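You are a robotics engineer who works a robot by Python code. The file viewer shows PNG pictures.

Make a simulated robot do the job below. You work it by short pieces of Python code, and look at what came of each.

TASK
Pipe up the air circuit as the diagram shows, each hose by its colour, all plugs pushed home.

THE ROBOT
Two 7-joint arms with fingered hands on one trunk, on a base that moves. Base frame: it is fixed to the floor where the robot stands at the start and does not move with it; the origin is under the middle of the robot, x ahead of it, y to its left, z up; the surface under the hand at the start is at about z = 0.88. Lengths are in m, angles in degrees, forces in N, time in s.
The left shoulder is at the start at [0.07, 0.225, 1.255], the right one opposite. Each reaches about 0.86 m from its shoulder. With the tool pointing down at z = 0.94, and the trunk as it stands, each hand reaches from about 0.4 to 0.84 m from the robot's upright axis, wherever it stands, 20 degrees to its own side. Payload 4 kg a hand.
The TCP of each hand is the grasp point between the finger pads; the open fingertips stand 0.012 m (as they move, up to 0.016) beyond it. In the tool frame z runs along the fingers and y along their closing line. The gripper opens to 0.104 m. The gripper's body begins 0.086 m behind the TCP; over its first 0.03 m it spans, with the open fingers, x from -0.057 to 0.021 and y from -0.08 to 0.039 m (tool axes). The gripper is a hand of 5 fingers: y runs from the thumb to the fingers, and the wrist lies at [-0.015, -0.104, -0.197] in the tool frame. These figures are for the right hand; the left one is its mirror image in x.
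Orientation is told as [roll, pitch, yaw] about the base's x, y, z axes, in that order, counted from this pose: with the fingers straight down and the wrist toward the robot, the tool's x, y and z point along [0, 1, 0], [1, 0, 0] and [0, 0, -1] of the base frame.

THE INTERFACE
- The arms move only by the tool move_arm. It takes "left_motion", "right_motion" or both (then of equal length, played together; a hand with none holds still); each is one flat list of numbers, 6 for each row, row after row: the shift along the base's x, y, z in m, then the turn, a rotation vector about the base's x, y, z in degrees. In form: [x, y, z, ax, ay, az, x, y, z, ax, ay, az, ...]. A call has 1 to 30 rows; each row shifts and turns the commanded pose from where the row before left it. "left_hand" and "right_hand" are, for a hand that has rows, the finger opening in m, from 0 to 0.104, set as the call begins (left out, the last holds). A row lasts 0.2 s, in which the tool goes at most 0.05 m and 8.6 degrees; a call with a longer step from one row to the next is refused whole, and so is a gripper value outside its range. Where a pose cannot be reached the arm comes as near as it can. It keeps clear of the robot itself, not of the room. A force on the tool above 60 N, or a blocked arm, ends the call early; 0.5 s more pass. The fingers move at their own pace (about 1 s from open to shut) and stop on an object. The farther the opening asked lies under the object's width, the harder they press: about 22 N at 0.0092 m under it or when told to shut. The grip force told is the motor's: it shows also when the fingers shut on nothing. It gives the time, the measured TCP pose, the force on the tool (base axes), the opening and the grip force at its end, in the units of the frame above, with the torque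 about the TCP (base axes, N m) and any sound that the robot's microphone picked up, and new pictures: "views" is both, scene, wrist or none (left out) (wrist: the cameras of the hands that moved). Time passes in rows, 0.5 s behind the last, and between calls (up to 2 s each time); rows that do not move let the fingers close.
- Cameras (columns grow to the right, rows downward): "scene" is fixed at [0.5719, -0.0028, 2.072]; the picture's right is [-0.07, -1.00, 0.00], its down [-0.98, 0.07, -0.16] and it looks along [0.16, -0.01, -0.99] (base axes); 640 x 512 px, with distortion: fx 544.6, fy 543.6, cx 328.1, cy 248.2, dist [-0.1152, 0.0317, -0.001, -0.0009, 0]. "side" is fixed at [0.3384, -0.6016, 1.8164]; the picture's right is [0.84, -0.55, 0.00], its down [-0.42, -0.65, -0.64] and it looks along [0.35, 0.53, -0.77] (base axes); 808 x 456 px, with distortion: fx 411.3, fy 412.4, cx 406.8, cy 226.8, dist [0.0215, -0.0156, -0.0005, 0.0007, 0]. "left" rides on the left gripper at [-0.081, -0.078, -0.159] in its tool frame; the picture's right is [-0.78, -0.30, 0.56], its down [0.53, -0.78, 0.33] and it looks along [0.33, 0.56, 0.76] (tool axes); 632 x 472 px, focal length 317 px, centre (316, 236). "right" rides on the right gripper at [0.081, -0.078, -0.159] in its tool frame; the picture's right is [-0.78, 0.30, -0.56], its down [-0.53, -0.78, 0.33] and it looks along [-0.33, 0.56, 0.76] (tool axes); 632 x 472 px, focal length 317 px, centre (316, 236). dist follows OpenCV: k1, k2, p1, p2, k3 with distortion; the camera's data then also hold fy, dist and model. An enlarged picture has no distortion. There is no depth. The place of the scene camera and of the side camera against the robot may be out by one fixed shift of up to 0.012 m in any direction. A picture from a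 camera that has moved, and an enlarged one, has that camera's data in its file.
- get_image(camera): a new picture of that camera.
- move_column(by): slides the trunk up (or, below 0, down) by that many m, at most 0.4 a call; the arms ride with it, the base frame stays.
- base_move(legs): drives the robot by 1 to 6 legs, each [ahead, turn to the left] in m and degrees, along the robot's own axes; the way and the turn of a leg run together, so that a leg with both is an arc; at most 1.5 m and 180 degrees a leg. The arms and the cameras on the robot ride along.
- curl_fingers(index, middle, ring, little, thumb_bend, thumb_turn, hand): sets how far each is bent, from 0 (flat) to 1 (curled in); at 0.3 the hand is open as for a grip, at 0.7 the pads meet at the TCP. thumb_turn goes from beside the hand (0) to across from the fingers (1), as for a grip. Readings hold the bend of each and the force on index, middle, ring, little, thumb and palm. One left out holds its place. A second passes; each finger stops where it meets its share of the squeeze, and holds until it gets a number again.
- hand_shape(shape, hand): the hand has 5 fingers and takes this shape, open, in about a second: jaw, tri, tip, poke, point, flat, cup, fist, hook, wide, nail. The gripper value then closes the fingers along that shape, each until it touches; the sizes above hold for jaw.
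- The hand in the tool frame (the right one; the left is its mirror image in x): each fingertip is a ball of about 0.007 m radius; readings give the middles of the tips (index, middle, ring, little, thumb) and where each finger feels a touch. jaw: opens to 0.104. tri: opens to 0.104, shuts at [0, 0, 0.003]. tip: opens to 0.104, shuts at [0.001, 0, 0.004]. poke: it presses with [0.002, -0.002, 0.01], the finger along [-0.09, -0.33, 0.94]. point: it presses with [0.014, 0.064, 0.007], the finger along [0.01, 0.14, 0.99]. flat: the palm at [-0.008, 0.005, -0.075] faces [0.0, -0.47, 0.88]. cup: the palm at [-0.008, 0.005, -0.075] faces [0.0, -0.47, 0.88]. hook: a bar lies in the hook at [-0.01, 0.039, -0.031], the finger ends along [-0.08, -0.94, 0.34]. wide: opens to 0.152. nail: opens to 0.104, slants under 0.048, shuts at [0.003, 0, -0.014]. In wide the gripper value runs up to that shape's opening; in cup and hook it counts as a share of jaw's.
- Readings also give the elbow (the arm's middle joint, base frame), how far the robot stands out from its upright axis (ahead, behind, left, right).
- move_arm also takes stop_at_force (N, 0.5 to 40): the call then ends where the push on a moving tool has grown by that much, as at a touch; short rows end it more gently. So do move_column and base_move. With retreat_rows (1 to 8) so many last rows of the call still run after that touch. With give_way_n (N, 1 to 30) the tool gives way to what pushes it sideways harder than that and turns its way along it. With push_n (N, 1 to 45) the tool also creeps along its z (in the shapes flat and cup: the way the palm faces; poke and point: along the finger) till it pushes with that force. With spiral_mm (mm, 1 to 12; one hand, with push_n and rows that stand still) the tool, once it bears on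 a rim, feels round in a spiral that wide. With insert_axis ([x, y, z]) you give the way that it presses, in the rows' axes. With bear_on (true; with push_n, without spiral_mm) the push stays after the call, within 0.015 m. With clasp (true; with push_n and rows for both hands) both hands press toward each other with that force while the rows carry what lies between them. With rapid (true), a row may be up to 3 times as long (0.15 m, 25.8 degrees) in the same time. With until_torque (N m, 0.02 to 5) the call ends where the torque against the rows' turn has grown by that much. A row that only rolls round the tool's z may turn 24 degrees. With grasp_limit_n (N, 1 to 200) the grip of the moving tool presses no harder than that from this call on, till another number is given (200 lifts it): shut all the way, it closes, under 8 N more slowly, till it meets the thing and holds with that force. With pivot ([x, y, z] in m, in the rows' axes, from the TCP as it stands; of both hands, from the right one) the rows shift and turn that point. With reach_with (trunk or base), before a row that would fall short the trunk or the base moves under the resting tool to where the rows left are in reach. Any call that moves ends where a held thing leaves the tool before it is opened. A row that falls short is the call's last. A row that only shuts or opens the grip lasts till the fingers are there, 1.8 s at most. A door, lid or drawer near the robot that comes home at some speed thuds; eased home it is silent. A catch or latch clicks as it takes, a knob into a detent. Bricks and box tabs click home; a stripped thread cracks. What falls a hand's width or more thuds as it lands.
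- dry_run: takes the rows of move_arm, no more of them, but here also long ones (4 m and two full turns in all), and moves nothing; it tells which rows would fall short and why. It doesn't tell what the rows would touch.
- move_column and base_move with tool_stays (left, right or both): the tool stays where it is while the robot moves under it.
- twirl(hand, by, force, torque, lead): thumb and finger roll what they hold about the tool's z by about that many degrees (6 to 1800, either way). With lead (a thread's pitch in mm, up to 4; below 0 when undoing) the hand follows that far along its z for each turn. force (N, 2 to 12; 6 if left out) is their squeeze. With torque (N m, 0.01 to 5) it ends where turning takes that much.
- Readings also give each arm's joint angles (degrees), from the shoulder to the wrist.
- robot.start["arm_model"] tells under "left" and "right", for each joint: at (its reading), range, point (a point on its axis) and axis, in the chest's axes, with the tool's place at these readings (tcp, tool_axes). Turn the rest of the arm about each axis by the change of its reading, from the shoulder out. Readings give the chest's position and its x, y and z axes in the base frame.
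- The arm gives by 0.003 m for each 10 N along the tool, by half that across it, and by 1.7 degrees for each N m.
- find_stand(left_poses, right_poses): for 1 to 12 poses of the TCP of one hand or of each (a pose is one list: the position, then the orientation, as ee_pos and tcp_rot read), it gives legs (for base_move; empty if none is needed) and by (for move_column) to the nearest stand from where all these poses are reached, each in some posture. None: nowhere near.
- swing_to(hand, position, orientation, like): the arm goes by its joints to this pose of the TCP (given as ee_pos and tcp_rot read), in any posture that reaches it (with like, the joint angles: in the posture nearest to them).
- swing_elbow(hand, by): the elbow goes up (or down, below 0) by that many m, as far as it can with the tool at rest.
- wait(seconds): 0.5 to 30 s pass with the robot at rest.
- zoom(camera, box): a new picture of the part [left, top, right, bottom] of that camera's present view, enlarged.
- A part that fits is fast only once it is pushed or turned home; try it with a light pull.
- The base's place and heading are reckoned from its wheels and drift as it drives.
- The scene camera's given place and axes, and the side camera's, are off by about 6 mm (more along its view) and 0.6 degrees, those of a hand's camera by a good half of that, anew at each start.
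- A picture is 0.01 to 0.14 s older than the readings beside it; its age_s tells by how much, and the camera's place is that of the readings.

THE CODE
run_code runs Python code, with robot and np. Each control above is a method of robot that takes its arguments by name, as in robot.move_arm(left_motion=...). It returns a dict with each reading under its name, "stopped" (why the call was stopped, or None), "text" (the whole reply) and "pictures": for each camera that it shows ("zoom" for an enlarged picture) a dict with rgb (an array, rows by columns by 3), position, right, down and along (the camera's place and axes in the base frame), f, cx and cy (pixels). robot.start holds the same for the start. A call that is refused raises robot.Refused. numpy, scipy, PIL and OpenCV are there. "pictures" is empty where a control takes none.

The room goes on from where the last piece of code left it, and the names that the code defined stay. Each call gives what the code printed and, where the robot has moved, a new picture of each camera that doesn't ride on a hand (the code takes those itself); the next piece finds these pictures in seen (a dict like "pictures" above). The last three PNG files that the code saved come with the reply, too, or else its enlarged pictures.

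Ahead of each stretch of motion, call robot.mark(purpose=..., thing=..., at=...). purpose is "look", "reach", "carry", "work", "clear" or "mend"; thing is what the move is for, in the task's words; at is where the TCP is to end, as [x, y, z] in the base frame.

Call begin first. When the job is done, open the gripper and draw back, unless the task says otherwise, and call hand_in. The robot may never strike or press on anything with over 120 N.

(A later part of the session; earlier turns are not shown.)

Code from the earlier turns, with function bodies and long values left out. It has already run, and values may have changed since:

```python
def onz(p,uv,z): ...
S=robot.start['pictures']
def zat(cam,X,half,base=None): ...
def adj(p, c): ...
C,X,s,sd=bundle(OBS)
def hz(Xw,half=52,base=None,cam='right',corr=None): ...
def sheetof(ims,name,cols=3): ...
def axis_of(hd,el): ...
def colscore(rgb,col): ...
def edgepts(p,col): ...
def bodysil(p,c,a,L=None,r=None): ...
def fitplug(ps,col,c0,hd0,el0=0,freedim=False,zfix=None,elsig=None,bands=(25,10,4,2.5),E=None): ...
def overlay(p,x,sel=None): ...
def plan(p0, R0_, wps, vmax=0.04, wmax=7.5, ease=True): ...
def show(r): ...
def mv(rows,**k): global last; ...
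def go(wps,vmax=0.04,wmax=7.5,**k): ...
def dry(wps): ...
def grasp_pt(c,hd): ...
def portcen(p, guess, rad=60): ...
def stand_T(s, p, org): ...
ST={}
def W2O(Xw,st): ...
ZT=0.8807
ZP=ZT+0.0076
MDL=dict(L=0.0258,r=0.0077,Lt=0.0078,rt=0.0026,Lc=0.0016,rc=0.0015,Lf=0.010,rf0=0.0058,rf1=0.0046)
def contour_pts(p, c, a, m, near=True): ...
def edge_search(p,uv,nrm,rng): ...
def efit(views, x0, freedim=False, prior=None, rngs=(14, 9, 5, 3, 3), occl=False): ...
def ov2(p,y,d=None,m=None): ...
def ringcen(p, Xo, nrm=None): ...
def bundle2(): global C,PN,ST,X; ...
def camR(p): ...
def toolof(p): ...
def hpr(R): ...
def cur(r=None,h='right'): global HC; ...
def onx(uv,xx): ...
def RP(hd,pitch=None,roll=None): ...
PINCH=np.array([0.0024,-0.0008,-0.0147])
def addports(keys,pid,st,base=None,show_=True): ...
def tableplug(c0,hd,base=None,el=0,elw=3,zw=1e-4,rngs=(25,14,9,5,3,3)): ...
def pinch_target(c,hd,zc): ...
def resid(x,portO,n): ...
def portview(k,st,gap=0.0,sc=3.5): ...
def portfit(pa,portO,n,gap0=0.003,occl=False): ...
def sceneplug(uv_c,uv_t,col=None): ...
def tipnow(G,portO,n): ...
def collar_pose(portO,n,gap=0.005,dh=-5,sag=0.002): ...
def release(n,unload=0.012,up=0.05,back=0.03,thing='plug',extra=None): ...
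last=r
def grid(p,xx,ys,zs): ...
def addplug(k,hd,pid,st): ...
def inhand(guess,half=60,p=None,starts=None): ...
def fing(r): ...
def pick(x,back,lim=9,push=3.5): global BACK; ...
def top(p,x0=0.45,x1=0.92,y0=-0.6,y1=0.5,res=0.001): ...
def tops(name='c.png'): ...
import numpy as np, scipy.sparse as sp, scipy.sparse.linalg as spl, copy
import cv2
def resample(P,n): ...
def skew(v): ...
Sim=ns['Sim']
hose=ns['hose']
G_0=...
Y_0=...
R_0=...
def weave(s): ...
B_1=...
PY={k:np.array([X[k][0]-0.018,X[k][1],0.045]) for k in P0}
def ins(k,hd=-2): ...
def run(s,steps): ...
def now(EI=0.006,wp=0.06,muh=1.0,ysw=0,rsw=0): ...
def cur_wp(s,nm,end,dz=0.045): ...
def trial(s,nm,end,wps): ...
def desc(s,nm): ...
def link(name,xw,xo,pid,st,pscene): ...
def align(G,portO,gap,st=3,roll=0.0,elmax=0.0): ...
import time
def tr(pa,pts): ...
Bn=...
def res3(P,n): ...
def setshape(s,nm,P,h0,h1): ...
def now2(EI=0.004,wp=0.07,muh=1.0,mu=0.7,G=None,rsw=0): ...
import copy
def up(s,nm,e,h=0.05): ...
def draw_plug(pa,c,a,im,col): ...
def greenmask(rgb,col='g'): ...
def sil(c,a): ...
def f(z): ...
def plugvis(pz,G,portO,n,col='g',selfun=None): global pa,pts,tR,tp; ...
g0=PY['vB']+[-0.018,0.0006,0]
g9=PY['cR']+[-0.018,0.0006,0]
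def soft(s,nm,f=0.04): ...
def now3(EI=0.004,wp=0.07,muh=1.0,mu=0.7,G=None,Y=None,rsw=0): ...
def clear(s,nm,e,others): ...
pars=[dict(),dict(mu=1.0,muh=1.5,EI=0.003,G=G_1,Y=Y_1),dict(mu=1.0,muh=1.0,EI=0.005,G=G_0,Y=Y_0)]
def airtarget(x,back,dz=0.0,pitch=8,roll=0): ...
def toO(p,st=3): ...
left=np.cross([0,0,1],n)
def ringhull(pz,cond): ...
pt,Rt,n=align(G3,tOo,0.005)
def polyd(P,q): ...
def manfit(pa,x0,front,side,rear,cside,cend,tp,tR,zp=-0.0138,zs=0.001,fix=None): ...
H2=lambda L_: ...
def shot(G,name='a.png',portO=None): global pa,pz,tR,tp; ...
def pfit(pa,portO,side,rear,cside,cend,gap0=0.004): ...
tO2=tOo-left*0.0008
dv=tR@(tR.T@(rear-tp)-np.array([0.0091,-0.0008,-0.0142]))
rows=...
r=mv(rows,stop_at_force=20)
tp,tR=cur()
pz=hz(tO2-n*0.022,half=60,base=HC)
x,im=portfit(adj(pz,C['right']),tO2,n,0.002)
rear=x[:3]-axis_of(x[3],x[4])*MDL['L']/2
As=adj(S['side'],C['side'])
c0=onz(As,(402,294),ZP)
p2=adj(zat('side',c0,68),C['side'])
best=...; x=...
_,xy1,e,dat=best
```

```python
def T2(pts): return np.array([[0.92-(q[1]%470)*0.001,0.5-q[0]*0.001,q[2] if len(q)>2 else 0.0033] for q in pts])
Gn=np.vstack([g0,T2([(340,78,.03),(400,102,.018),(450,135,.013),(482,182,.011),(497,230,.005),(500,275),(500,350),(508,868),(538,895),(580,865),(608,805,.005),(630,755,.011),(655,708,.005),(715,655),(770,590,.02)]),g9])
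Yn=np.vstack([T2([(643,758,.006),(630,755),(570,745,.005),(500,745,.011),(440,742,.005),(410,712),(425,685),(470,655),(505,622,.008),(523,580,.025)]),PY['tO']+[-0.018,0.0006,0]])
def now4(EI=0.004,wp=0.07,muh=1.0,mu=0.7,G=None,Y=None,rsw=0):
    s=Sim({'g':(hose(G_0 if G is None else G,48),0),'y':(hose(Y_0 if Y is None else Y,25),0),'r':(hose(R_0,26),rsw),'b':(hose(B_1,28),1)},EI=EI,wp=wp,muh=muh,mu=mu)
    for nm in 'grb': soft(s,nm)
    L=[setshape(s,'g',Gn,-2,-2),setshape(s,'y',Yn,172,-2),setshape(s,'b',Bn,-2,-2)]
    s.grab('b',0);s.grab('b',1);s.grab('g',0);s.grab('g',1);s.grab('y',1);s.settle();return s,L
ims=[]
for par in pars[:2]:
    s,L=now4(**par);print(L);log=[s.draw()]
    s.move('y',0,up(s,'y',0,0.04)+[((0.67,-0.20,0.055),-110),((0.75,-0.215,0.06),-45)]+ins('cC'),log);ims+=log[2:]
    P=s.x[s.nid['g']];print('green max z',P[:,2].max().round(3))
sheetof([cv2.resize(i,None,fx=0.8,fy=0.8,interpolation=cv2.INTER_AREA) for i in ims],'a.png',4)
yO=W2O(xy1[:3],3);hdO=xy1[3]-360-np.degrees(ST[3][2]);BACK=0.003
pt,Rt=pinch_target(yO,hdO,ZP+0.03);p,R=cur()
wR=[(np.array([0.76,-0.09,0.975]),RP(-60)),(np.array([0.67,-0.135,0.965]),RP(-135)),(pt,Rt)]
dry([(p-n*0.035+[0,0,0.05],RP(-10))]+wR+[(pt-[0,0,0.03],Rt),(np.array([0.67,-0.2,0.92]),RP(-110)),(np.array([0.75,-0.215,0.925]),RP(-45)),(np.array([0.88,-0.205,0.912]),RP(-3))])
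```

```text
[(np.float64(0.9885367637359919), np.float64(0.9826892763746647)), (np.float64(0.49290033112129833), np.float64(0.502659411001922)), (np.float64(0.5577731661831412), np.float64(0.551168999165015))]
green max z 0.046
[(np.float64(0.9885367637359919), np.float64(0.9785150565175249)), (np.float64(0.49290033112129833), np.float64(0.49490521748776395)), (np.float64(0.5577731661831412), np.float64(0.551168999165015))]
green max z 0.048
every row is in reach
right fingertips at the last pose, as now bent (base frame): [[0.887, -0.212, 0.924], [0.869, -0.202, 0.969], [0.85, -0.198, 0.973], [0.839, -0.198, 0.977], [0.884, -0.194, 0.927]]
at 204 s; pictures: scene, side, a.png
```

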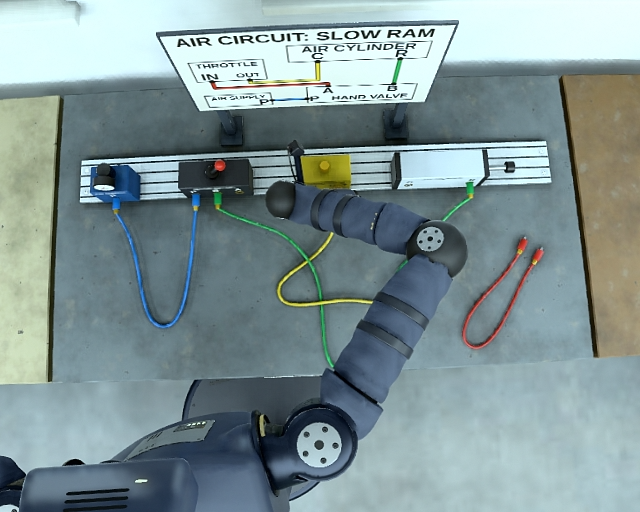

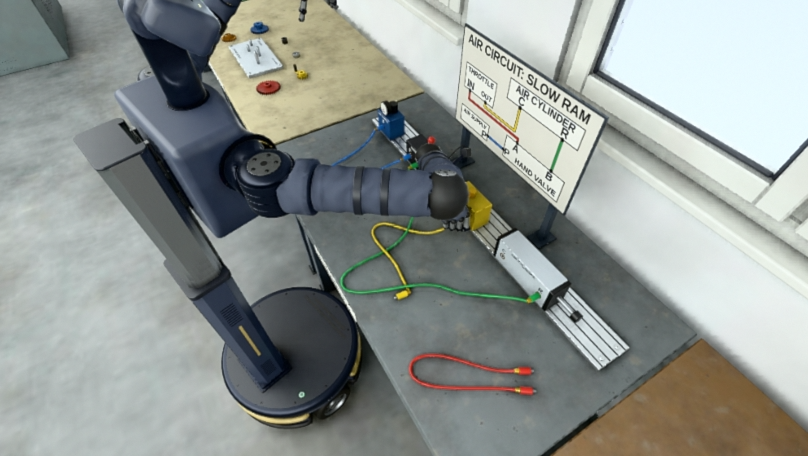

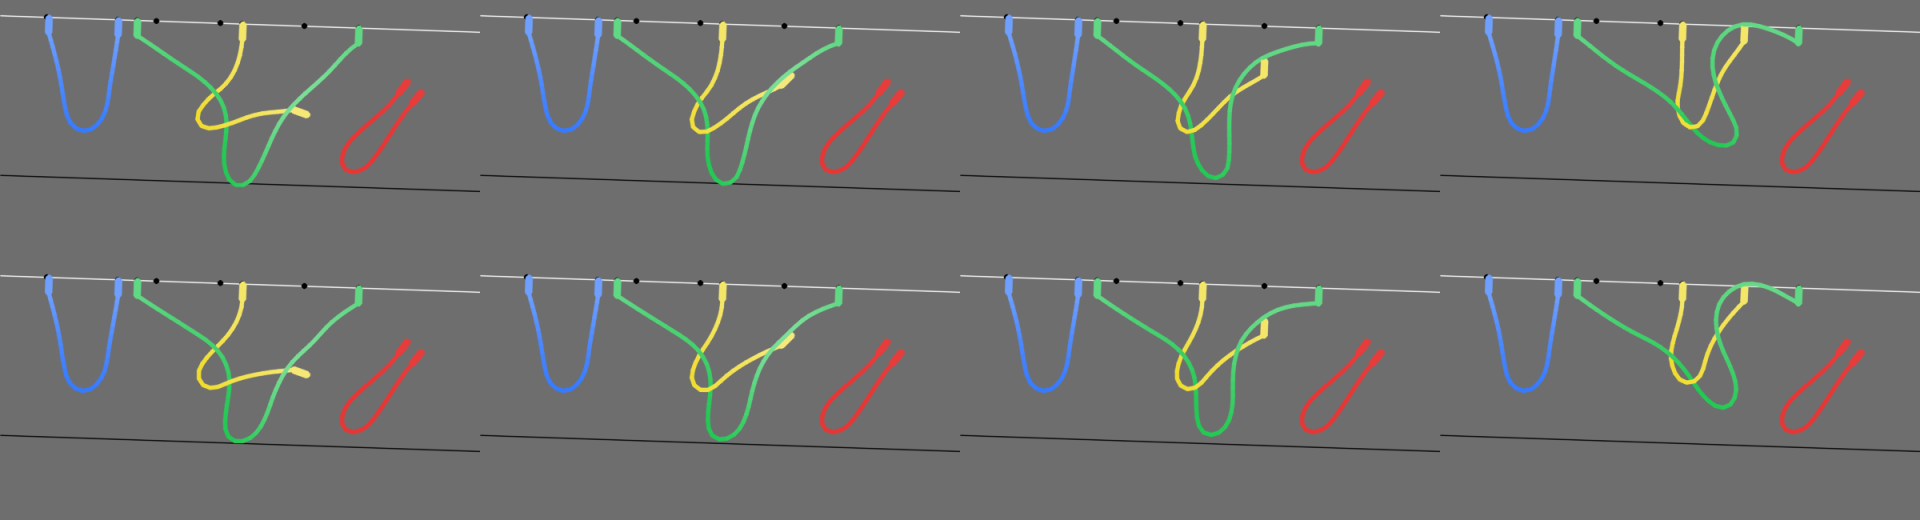

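```python
S4=[now4(**par)[0] for par in pars[:2]]
def run(s0,w):
    s=copy.deepcopy(s0);out=[];log=[]
    for q in w:
        s.move('y',0,[q],log);c,_,_=s.plugpose('y',0);P=s.x[s.nid['g']];P=np.vstack([P[:-1]+(P[1:]-P[:-1])*t for t in(0,.5)]);D=P-c;dd=np.linalg.norm(D,axis=1);j=dd.argmin()
        out.append('%.0f(%.0f)'%(dd[j]*1000,D[j,2]*1000))
    return s,log,' '.join(out)
c_=PY['cC']
P4={'low right':[((0.61,-0.16,0.012),-185),((0.63,-0.25,0.02),-130),((0.68,-0.27,0.10),-90),((0.77,-0.23,0.11),-40),(c_+[-0.05,0,0.03],-10),(c_-[0.02,0,0],-2),(c_,-2)],
'high':[((0.61,-0.15,0.04),-185),((0.64,-0.17,0.16),-130),((0.70,-0.2,0.19),-90),((0.78,-0.21,0.16),-40),(c_+[-0.05,0,0.04],-10),(c_-[0.02,0,0],-2),(c_,-2)],
'both':[((0.61,-0.16,0.012),-185),((0.62,-0.27,0.03),-130),((0.68,-0.27,0.16),-90),((0.79,-0.23,0.16),-40),(c_+[-0.04,0,0.05],-10),(c_-[0.02,0,0],-2),(c_,-2)]}
ims=[];t0=time.time()
for k,w in P4.items():
    for s0 in S4:
        s,log,o=run(s0,w);print(k,o,round(time.time()-t0));ims+=[log[1],log[3],log[4],log[6]]
sheetof([cv2.resize(i[:260],None,fx=0.8,fy=0.8,interpolation=cv2.INTER_AREA) for i in ims],'a.png',4)
```

```text
low right 22(6) 45(6) 48(-17) 29(-29) 30(-19) 42(-11) 69(-13) 12
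low right 22(5) 40(6) 39(-9) 24(-21) 26(-20) 26(-12) 30(-12) 28
high 23(3) 33(-9) 117(-110) 100(-99) 61(-47) 61(-14) 80(-11) 45
high 22(3) 30(-5) 105(-96) 107(-106) 66(-54) 60(-22) 75(-20) 61
both 22(6) 60(3) 71(-44) 76(-75) 64(-45) 61(-12) 79(-10) 80
both 22(5) 46(4) 43(-21) 69(-66) 61(-47) 56(-18) 73(-18) 94
at 204 s; pictures: a.png
```

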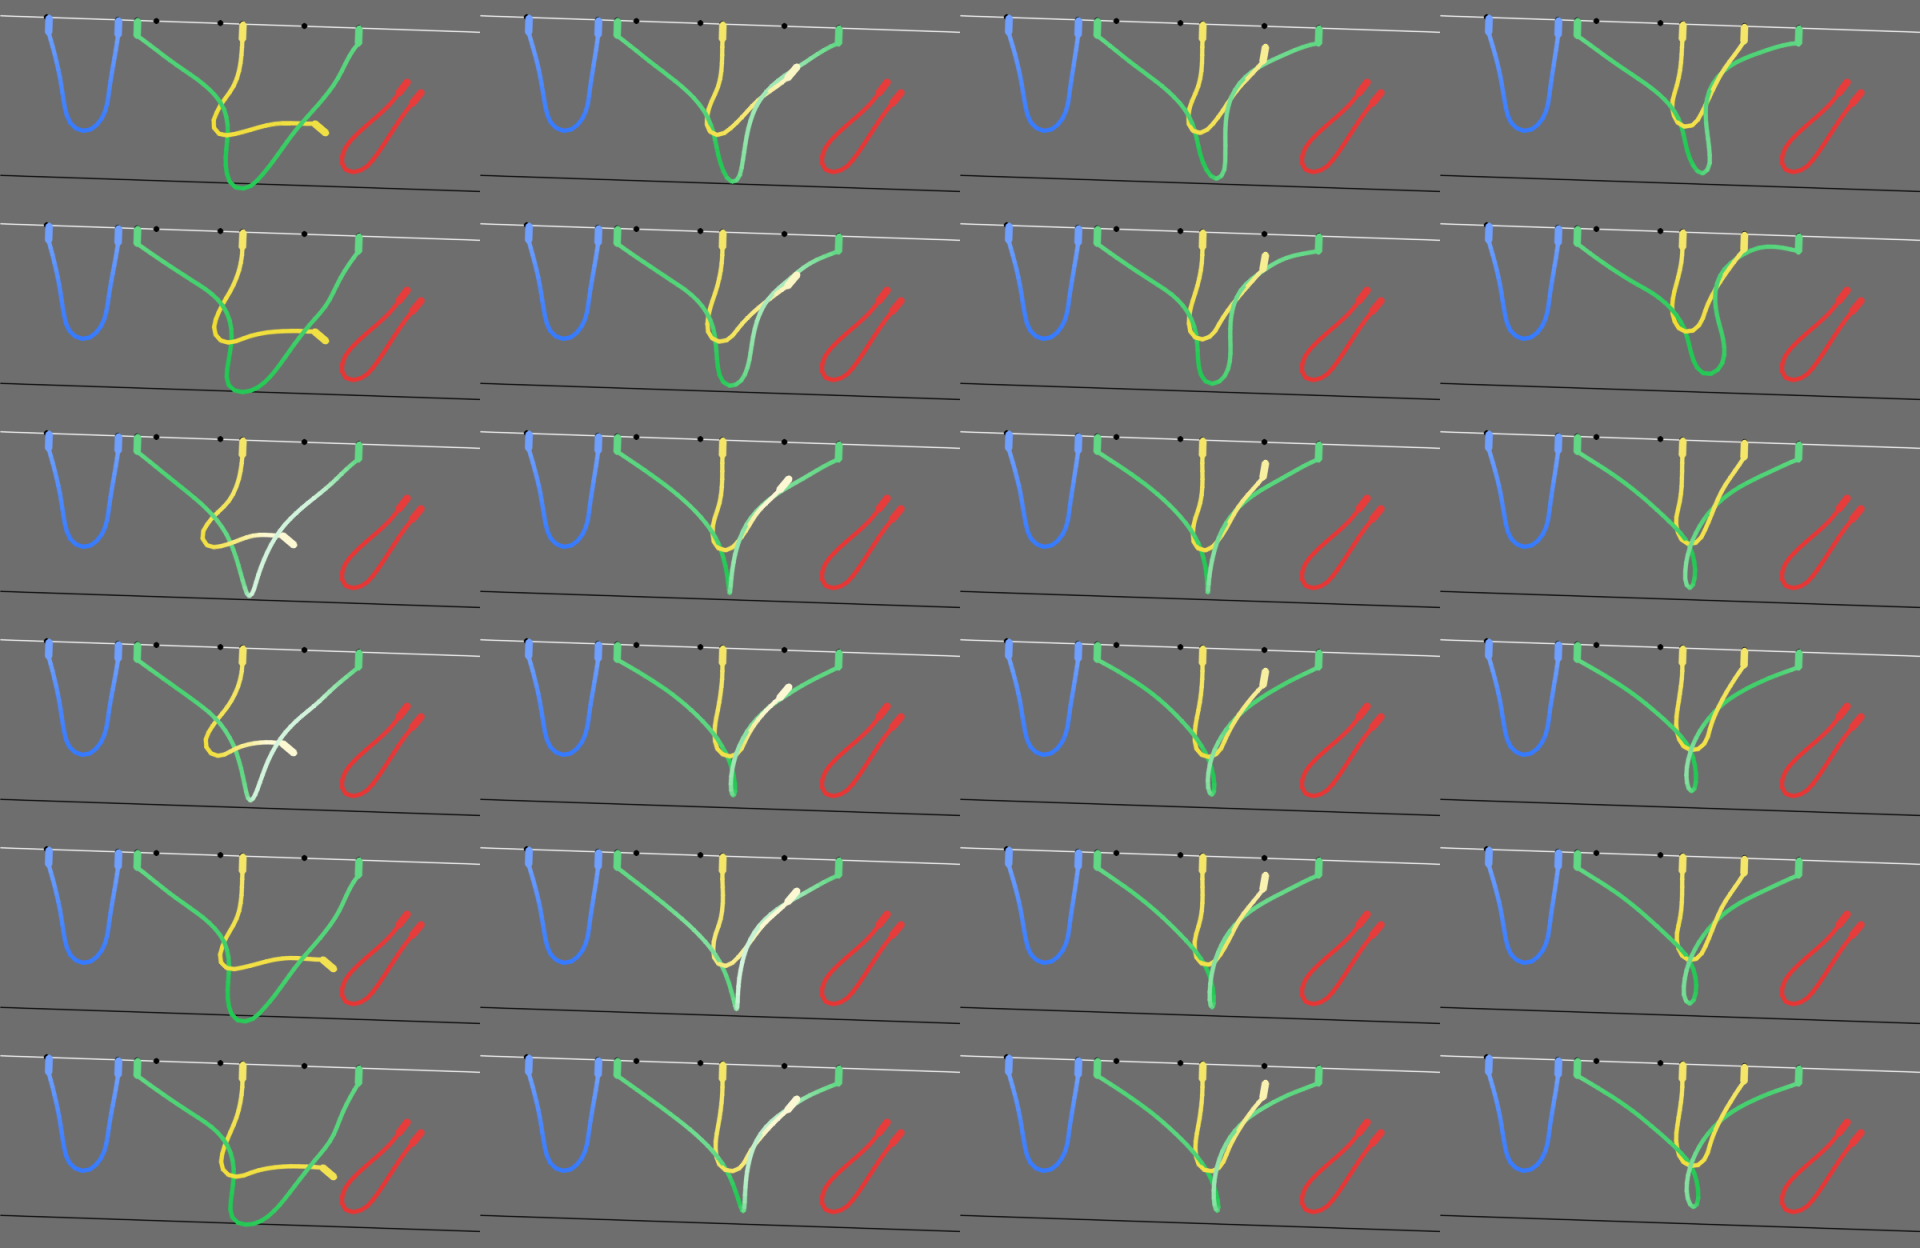

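```python
p,R=cur()
r=release(n,0.004,thing='yellow plug in throttle OUT',extra=[(p-n*0.035+[0,0,0.05],RP(-10))])
robot.mark(purpose='reach',thing='second yellow plug',at=[float(v) for v in pt-[0,0,0.03]])
rows=plan(*cur(),wR,0.04,8.2);print(len(rows))
r=mv(rows,right_hand=0.023)
cur()
x,im=tableplug(yO,hdO)
a,b=portview('tO',3,0.0,2.0)
sheetof([im,a,b],'a.png',3);cv2.imwrite('b.png',hz(yO,half=130,base=HC)['rgb'][...,::-1].astype(np.uint8))
```

```text
t 204.9 stopped None pos [ 0.8613 -0.0519  0.9071] head -4.2 pitch 7.8 roll -0.1 F [-2.1, -1.7, 0.2] T [0.08, -0.05, 0.02] gap 0.0021 grip 10.6 ff [9.5, 0.0, 0.0, 0.0, 8.3, 0.0]
   q [91.2, 52.3, -119.2, 103.6, -115.4, 95.3, -15.2] elbow [0.6879, -0.1829, 1.2476] chest [0.3154, 0.2275, 1.2513]
   >> right joints allow a turn about the tool's z of: [210.0, -120.0]
t 208.0 stopped None pos [ 0.8261 -0.0504  0.9579] head -9.8 pitch 7.9 roll -0.2 F [0.1, -0.7, 0.0] T [-0.04, -0.01, -0.03] gap 0.026 grip 0.1 ff [0.0, 0.1, 0.0, 0.1, 0.0, 0.1]
   q [96.0, 56.6, -116.1, 112.8, -109.4, 104.2, -9.0] elbow [0.6747, -0.2017, 1.2624] chest [0.3157, 0.2278, 1.2513]
   >> right joints allow a turn about the tool's z of: [210.0, -130.0]
23
t 213.0 stopped None pos [ 0.6197 -0.1412  0.9035] head 171.9 pitch 7.9 roll 0.0 F [0.5, -0.2, 0.3] T [0.0, 0.0, 0.0] gap 0.0228 grip 0.1 ff [0.1, 0.0, 0.0, 0.1, 0.1, 0.1]
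   q [89.6, 113.7, -118.5, 114.8, -60.3, 61.8, 95.9] elbow [0.373, -0.3035, 1.2346] chest [0.3165, 0.2275, 1.2459]
   >> right joints allow a turn about the tool's z of: [60.0, -200.0]
plug [   0.6139   -0.1412    0.8882 -187.8912   -0.0464] rms 0.40 106
at 213 s; pictures: scene, side, a.png, b.png
```

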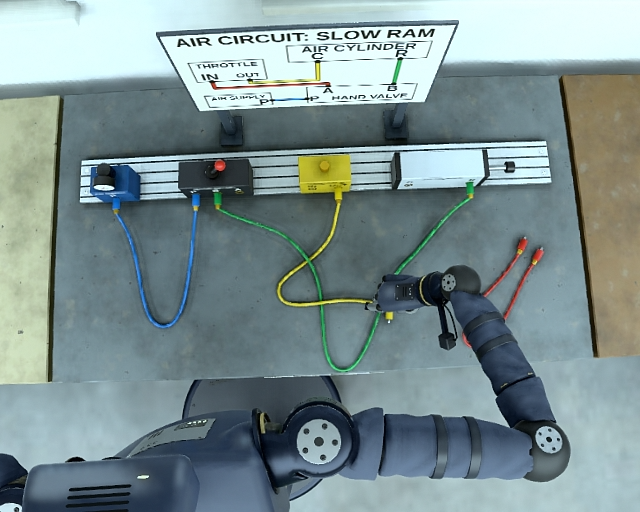

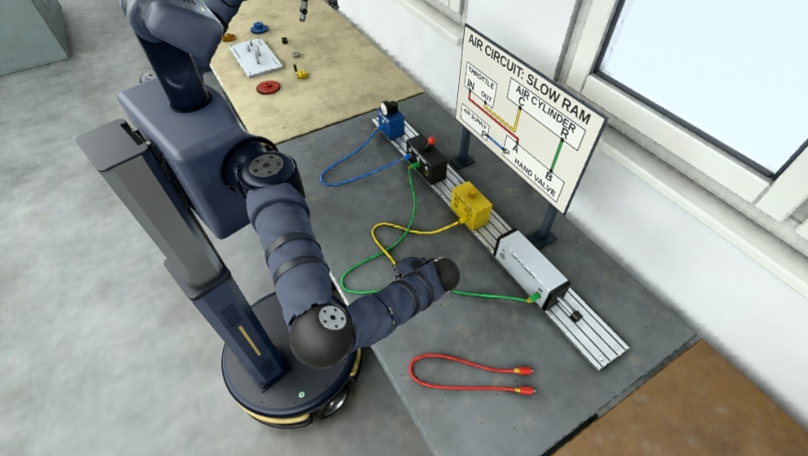

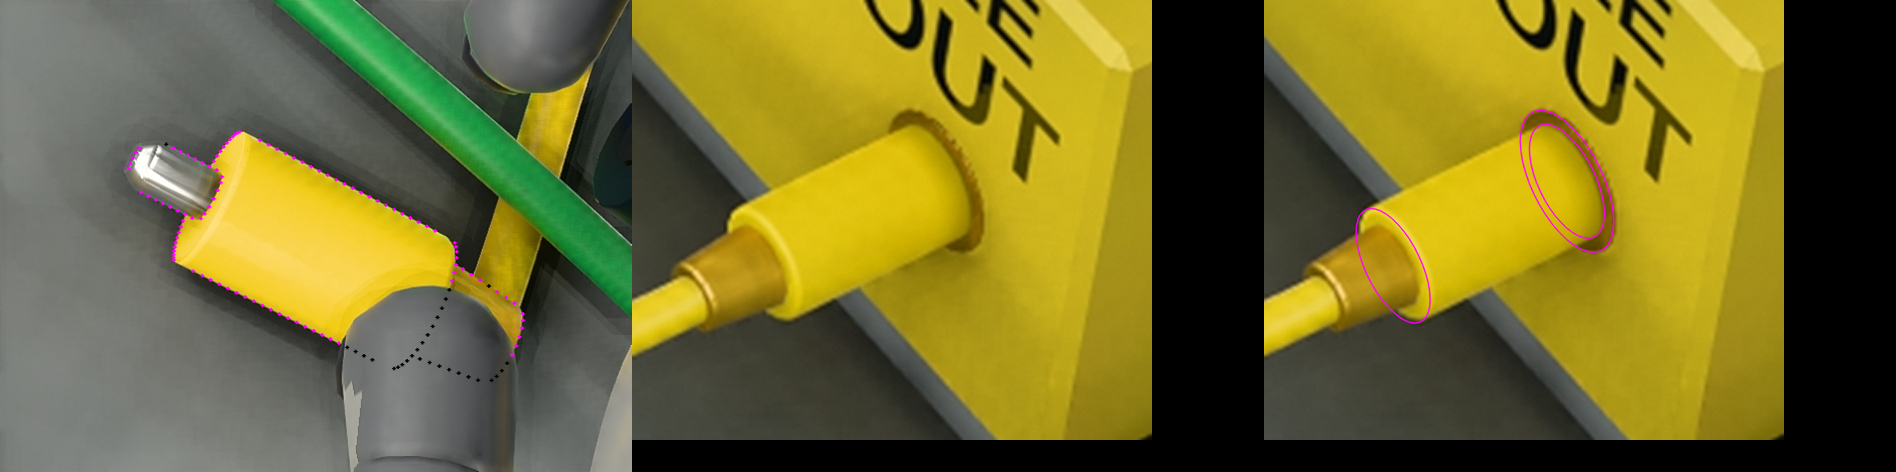

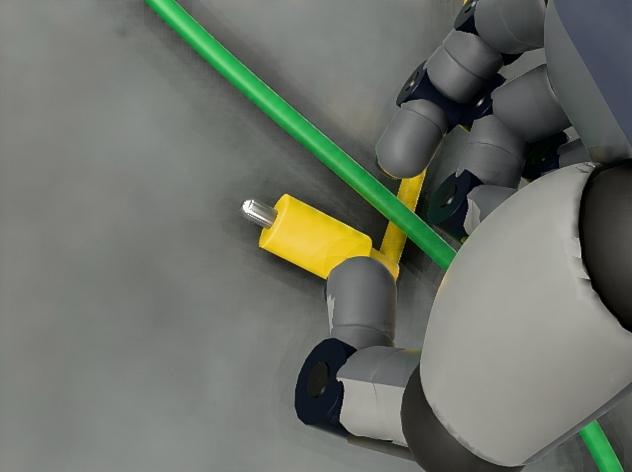

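```python
pz=hz(yO,base=HC);pa=adj(pz,C['right']);m=greenmask(pz['rgb'])
a_=axis_of(x[3],0);fs=-np.cross([0,0,1],a_)
for u in(330,380,430,480,530,580):
    vs=np.nonzero(m[:,u])[0];v=(vs.min()+vs.max())/2
    print(u,[((lambda q:(round(q@a_*1000,1),round(q@fs*1000,1)))(onz(pa,(u,v),ZT+h)-x[:3])) for h in(0.007,0.0099)])
print(last['right_fingertips'])
```

```text
330 [(np.float64(7.4), np.float64(25.0)), (np.float64(8.2), np.float64(23.4))]
380 [(np.float64(0.6), np.float64(24.3)), (np.float64(1.4), np.float64(22.7))]
430 [(np.float64(-6.7), np.float64(22.5)), (np.float64(-5.7), np.float64(20.9))]
480 [(np.float64(-14.0), np.float64(20.8)), (np.float64(-12.9), np.float64(19.2))]
530 [(np.float64(-21.5), np.float64(18.6)), (np.float64(-20.3), np.float64(17.1))]
580 [(np.float64(-29.0), np.float64(16.5)), (np.float64(-27.7), np.float64(15.0))]
[[0.0027, 0.0185, -0.0147], [-0.0094, -0.004, -0.0472], [-0.0253, -0.0067, -0.0553], [-0.0366, -0.0081, -0.061], [0.0023, -0.0193, -0.0153]]
at 213 s; pictures: 667_zoom.png
```

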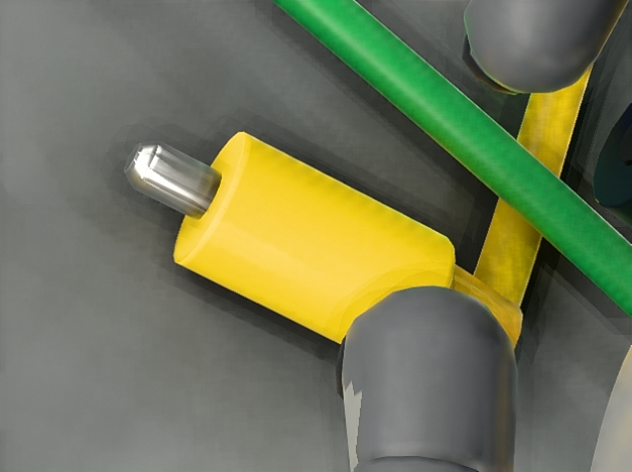

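```python
BACK=0.002
pt,Rt=pinch_target(x[:3],x[3],ZP+0.002);pt=pt-fs*0.0048
p,R=cur()
r=go([(pt+[0,0,0.014],Rt),(pt,Rt)],vmax=0.009,stop_at_force=5);fing(r)
tp,tR=cur();print('plug in tool',(tR.T@(x[:3]-tp)*1000).round(1),(tp-pt)*1000)
pz=hz(x[:3],half=70,base=HC);pa=adj(pz,C['right'])
im=np.ascontiguousarray(pz['rgb'].astype(np.uint8)).copy();draw_plug(pa,x[:3],axis_of(*x[3:]),im,(255,0,255))
cv2.imwrite('a.png',im[...,::-1])
```

```text
t 214.6 stopped None pos [ 0.6163 -0.143   0.8776] head 172.0 pitch 8.4 roll 0.1 F [1.1, -0.4, 4.7] T [0.08, -0.03, -0.04] gap 0.0228 grip 0.0 ff [0.0, 0.0, 0.0, 0.1, 0.1, 0.0]
   q [88.9, 111.3, -123.2, 112.3, -59.0, 57.8, 92.2] elbow [0.3909, -0.3068, 1.2371] chest [0.3156, 0.2281, 1.2447]
   >> right joints allow a turn about the tool's z of: [50.0, -220.0]
   tips [0.0028, 0.0178, -0.0151] [0.0023, -0.0193, -0.0153] touch None meanF None
plug in tool [ 3.5  2.7 -9.9] [-0.0394  1.4106  2.5117]
at 216 s; pictures: scene, side, a.png
```

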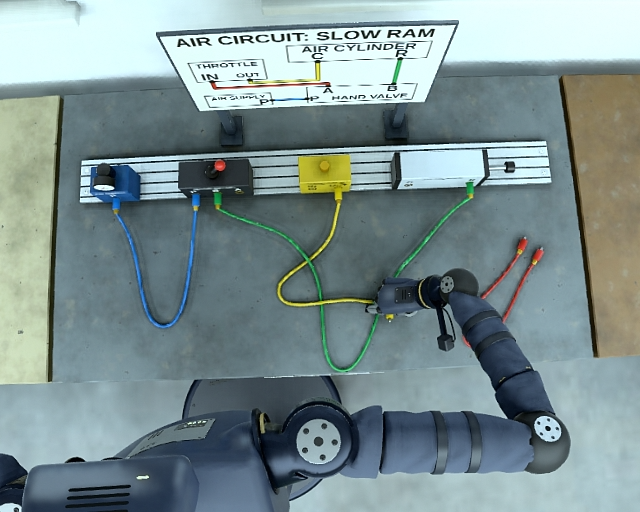

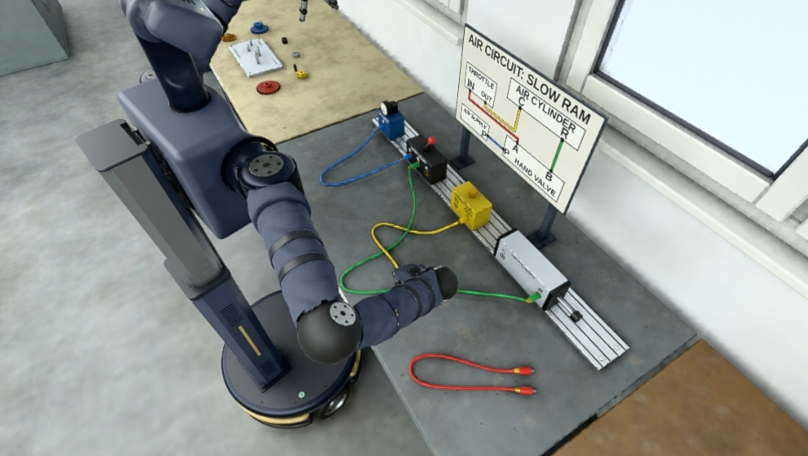

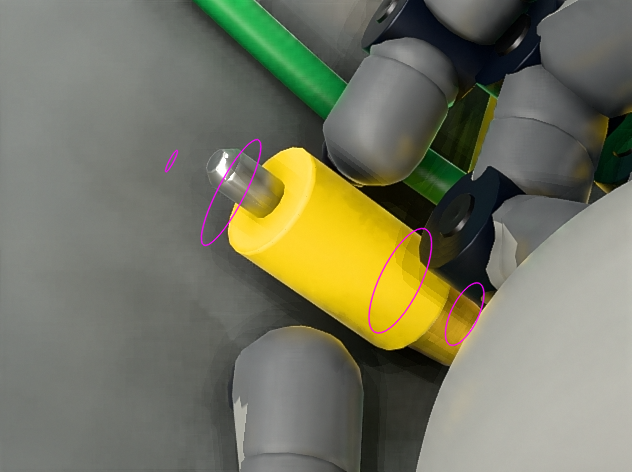

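```python
pz=hz(x[:3]+[0,0,0.003],half=60,base=HC);pa=adj(pz,C['right']);best=None
for el in(15,22,30):
  for dh in(0,-8,8):
    c=x[:3]+[0,0,0.0129*np.sin(np.radians(el))]-a_*0.003
    z,e,dat=efit([(pa,0)],list(c)+[x[3]+dh,el],prior=lambda z:np.array([(z[2]-0.0129*np.sin(np.radians(z[4]))-0.0075*np.cos(np.radians(z[4]))-ZT)/0.0005]),rngs=(20,12,7,4,3,3))
    sc=e/dat[0][2].sum()
    if best is None or sc<best[0]: best=(sc,z,e,dat)
_,z,e,dat=best;print(z,e,dat[0][2].sum(),'in tool',(tR.T@(z[:3]-tp)*1000).round(1))
m=greenmask(pz['rgb'])
for u in(200,250,290,440):
    vs=np.nonzero(m[:250,u])[0]
    if len(vs): v=(vs.min()+vs.max())/2;print(u,[((lambda q:(round(q@a_*1000,1),round(q@fs*1000,1)))(onz(pa,(u,v),ZT+h)-x[:3])) for h in(0.0033,0.007)])
sheetof([ov2(pa,z,dat[0]),zat('scene',xy1[:3],40)['rgb']],'a.png',2)
```

```text
[   0.6158   -0.1434    0.8917 -184.8914   19.8826] 0.5734442280400396 123 in tool [  1.9   0.8 -13.6]
200 [(np.float64(20.7), np.float64(24.0)), (np.float64(21.5), np.float64(21.6))]
250 [(np.float64(14.0), np.float64(24.7)), (np.float64(14.9), np.float64(22.3))]
290 [(np.float64(8.2), np.float64(24.1)), (np.float64(9.2), np.float64(21.7))]
440 [(np.float64(-14.7), np.float64(20.1)), (np.float64(-13.1), np.float64(17.8))]
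at 220 s; pictures: a.png
```

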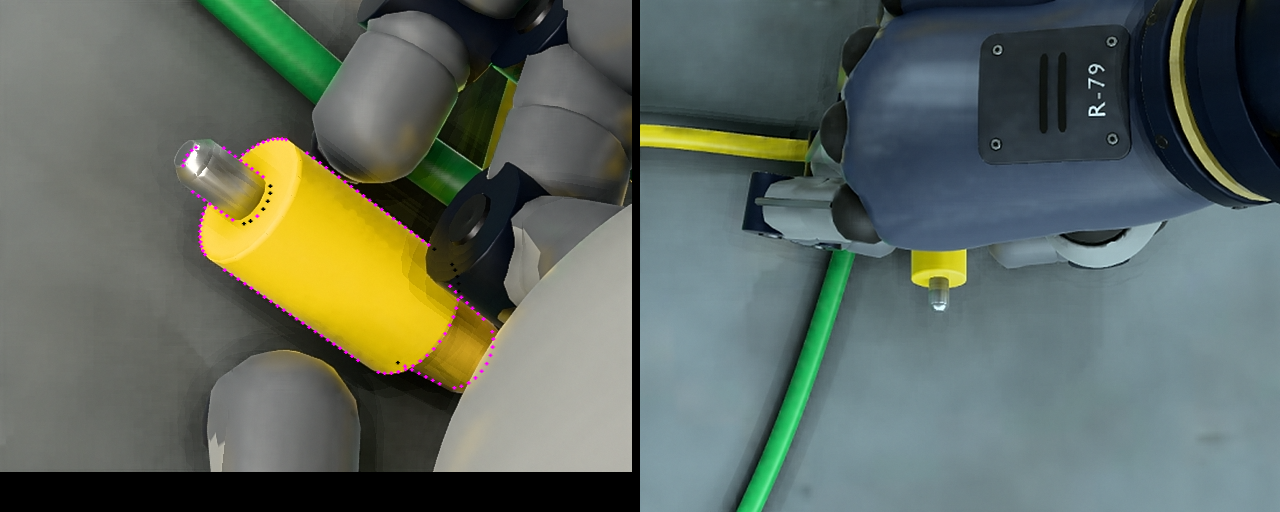

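```python
rows=[list(-fs*0.002+np.array([0,0,0.002]))+[0,0,0],list(-fs*0.0022-a_*0.0008)+[0,0,0],[0,0,-0.003,0,0,0],[0,0,-0.002,0,0,0],[0]*6,[0]*6]
r=mv(rows);fing(r)
tp,tR=cur();print('plug in tool',(tR.T@(x[:3]-tp)*1000).round(1))
z,im=tableplug(x[:3],x[3],elw=0.1,zw=1e-3);print('now',(tR.T@(z[:3]-tp)*1000).round(1))
cv2.imwrite('a.png',im[...,::-1])
```

```text
t 224.2 stopped None pos [ 0.6175 -0.1446  0.8757] head 172.4 pitch 8.3 roll 0.6 F [-1.8, 3.6, 10.0] T [0.23, -0.1, 0.06] gap 0.0237 grip 0.0 ff [0.0, 0.1, 0.0, 0.0, 0.0, 0.0]
   q [89.0, 111.0, -123.6, 111.3, -58.0, 58.0, 90.8] elbow [0.3882, -0.3058, 1.2356] chest [0.3148, 0.2293, 1.2452]
   >> right joints allow a turn about the tool's z of: [50.0, -300.0]
   tips [0.0025, 0.0195, -0.0135] [0.0023, -0.0193, -0.0153] touch None meanF [-1.57, 2.13, 10.97]
plug in tool [  3.    3.2 -11.8]
plug [   0.6153   -0.1414    0.8895 -187.5002   15.9133] rms 0.51 111
now [  1.8   3.2 -13.3]
at 225 s; pictures: scene, side, a.png
```

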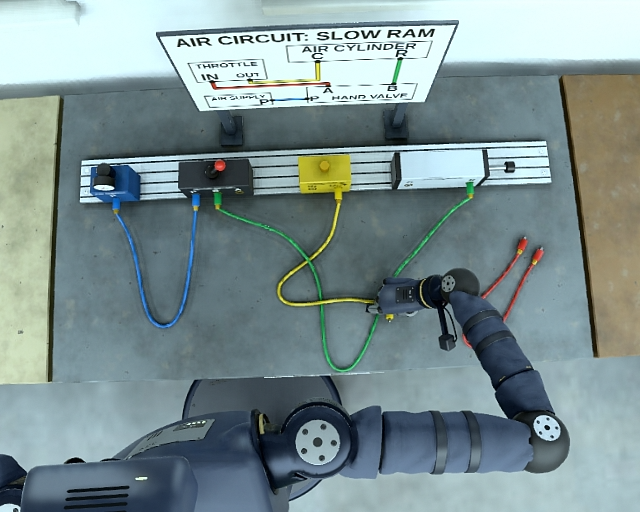

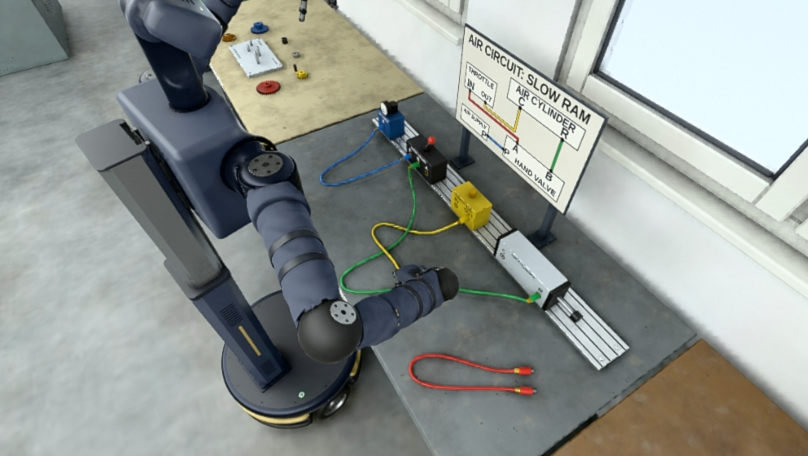

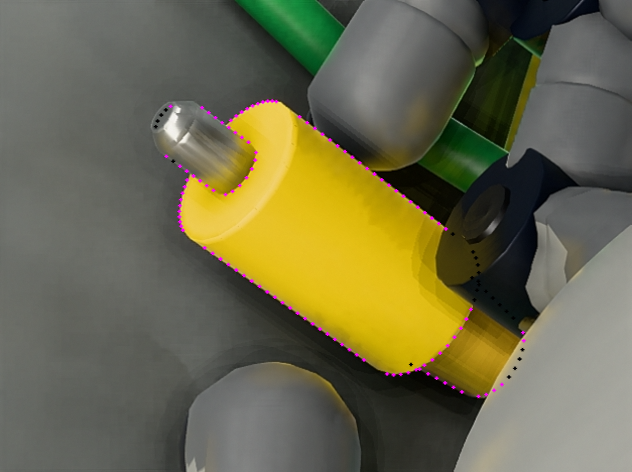

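```python
r=mv([list(fs*0.0015+np.array([0,0,0.0015]))+[0,0,0]]+[[0]*6]*4,push_n=3.5,right_hand=0.0,grasp_limit_n=11);fing(r)
a0=np.array([np.cos(np.radians(0)),0,np.sin(np.radians(0))])
G,im,xx=inhand((PINCH+a0*0.000,a0))
cv2.imwrite('a.png',im[...,::-1])
```

```text
t 229.2 stopped None pos [ 0.6176 -0.1461  0.8768] head 172.0 pitch 8.3 roll 0.2 F [-0.7, 1.1, 1.4] T [0.06, -0.01, -0.03] gap 0.0197 grip 0.1 ff [0.0, 0.0, 0.0, 0.0, 0.0, 0.0]
   q [88.6, 111.1, -123.0, 111.6, -58.5, 58.0, 91.6] elbow [0.3871, -0.3066, 1.2383] chest [0.3157, 0.2269, 1.2454]
   >> right joints allow a turn about the tool's z of: [50.0, -220.0]
   tips [0.0025, 0.0195, -0.0135] [0.0023, -0.0124, -0.0155] touch None meanF [-0.73, 0.68, 3.32]
in hand c [  1.96   3.35 -12.2 ] at pinch [  3.    3.4 -12.3] ym 4.0 axis yaw 2.2 pitch -7.0 world hd 169.8 el 15.2 rms 0.54 88
at 229 s; pictures: scene, side, a.png
```

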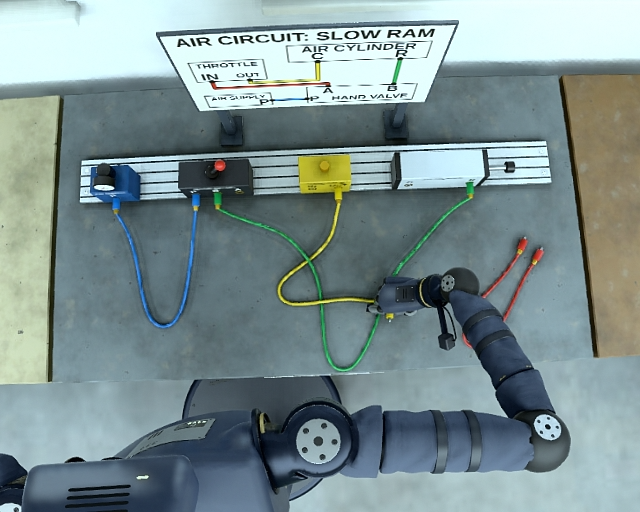

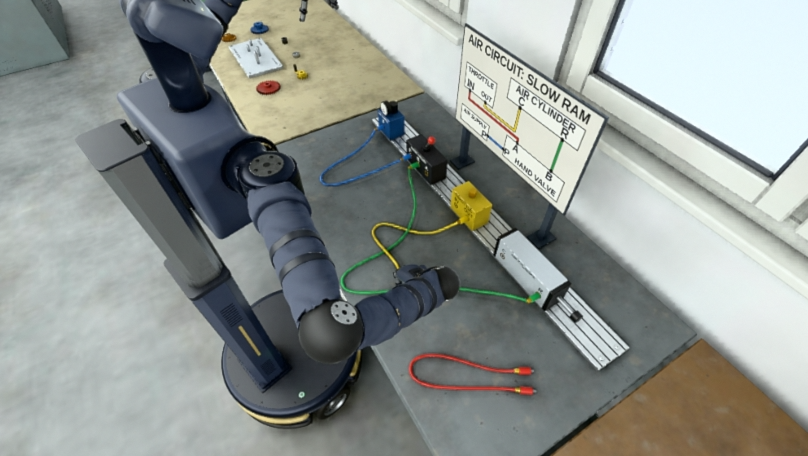

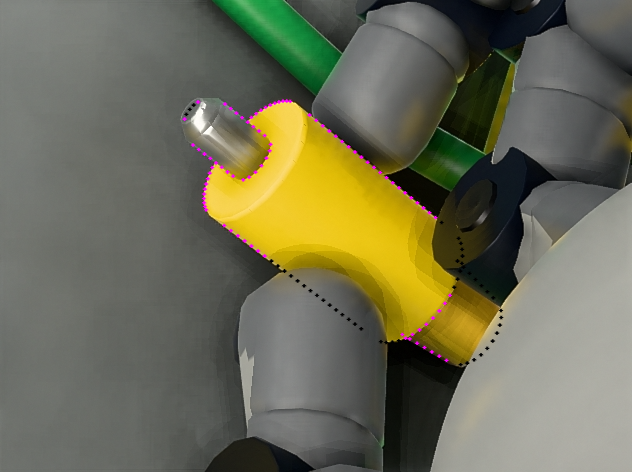

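```python
r=mv([[0]*6]*3,push_n=3.0);fing(r)
G,im,xx=inhand(G)
cv2.imwrite('a.png',im[...,::-1])
```

```text
t 230.6 stopped None pos [ 0.6178 -0.1463  0.8764] head 172.1 pitch 8.3 roll 0.1 F [-0.1, 1.5, 2.5] T [0.03, 0.02, 0.02] gap 0.0127 grip 11.2 ff [7.3, 0.0, 0.0, 0.0, 7.8, 0.0]
   q [88.6, 111.0, -123.0, 111.6, -58.6, 57.9, 91.7] elbow [0.3871, -0.3066, 1.2383] chest [0.3159, 0.2269, 1.2454]
   >> right joints allow a turn about the tool's z of: [50.0, -220.0]
   tips [0.0028, 0.0145, -0.0137] [0.0031, -0.0107, -0.0162] touch [[0.0032, 0.0088, -0.015], None, None, None, [0.0029, -0.0057, -0.0151]] meanF [0.22, 0.84, 2.2]
in hand c [  2.32   2.08 -12.86] at pinch [  3.    2.1 -12.9] ym 2.4 axis yaw 2.0 pitch -6.2 world hd 170.1 el 14.6 rms 0.45 87
at 231 s; pictures: scene, side, a.png
```

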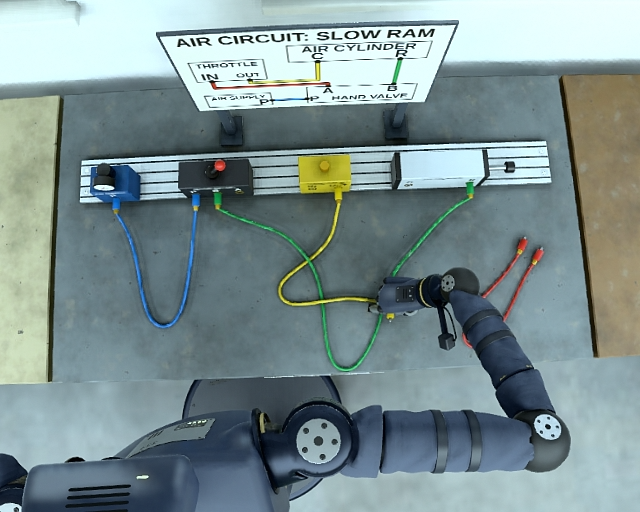

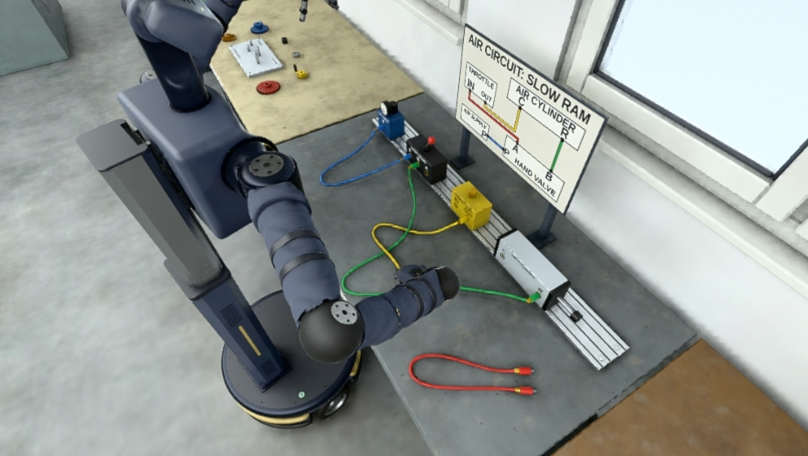

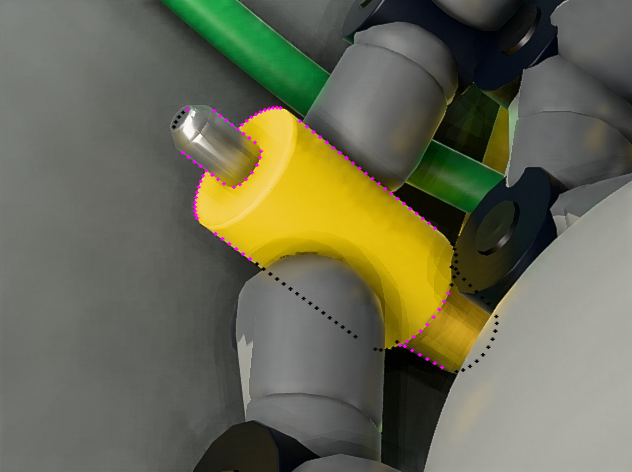

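```python
p,R=cur();h_=hpr(R);piv=np.array([0.003,0.002,-0.0135])
cCo=W2O(X['cC'],3)
robot.mark(purpose='carry',thing='second yellow plug to cylinder port C',at=[float(v) for v in cCo-n*0.03-[0,0,0.014]])
R1=RP(h_[0],h_[1]+13);p1=p+R@piv-R1@piv-[0,0,0.0003]
rows=np.vstack([plan(p,R,[(p1,R1)],wmax=5,ease=False),[[0]*6],[[0,0,0.006,0,0,0]],[[0,-0.002,0.012,0,0,0]],[[0,-0.003,0.016,0,0,0]]])
r=mv(rows);fing(r)
G2,im,xx=inhand((G[0],np.array([np.cos(0.1),0,np.sin(0.1)])))
cv2.imwrite('a.png',im[...,::-1]);cv2.imwrite('b.png',HC['rgb'][...,::-1].astype(np.uint8))
```

```text
t 233.1 stopped None pos [ 0.6143 -0.1499  0.9099] head 171.8 pitch 21.0 roll -0.5 F [0.3, 0.0, -0.5] T [0.0, 0.0, 0.03] gap 0.0122 grip 11.3 ff [7.9, 0.0, 0.0, 0.0, 7.7, 0.0]
   q [86.6, 106.4, -116.7, 107.0, -54.4, 71.2, 100.5] elbow [0.4182, -0.3079, 1.2433] chest [0.3158, 0.2266, 1.2454]
   >> right joints allow a turn about the tool's z of: [50.0, -290.0]
   tips [0.0034, 0.0126, -0.0132] [0.0031, -0.0107, -0.0162] touch [[0.0034, 0.0092, -0.0128], None, None, None, [0.0032, -0.0059, -0.015]] meanF None
in hand c [  2.41   1.75 -12.82] at pinch [  3.    1.8 -12.9] ym 1.5 axis yaw 1.8 pitch -5.2 world hd 169.7 el 26.2 rms 0.47 89
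at 233 s; pictures: scene, side, a.png, b.png
```

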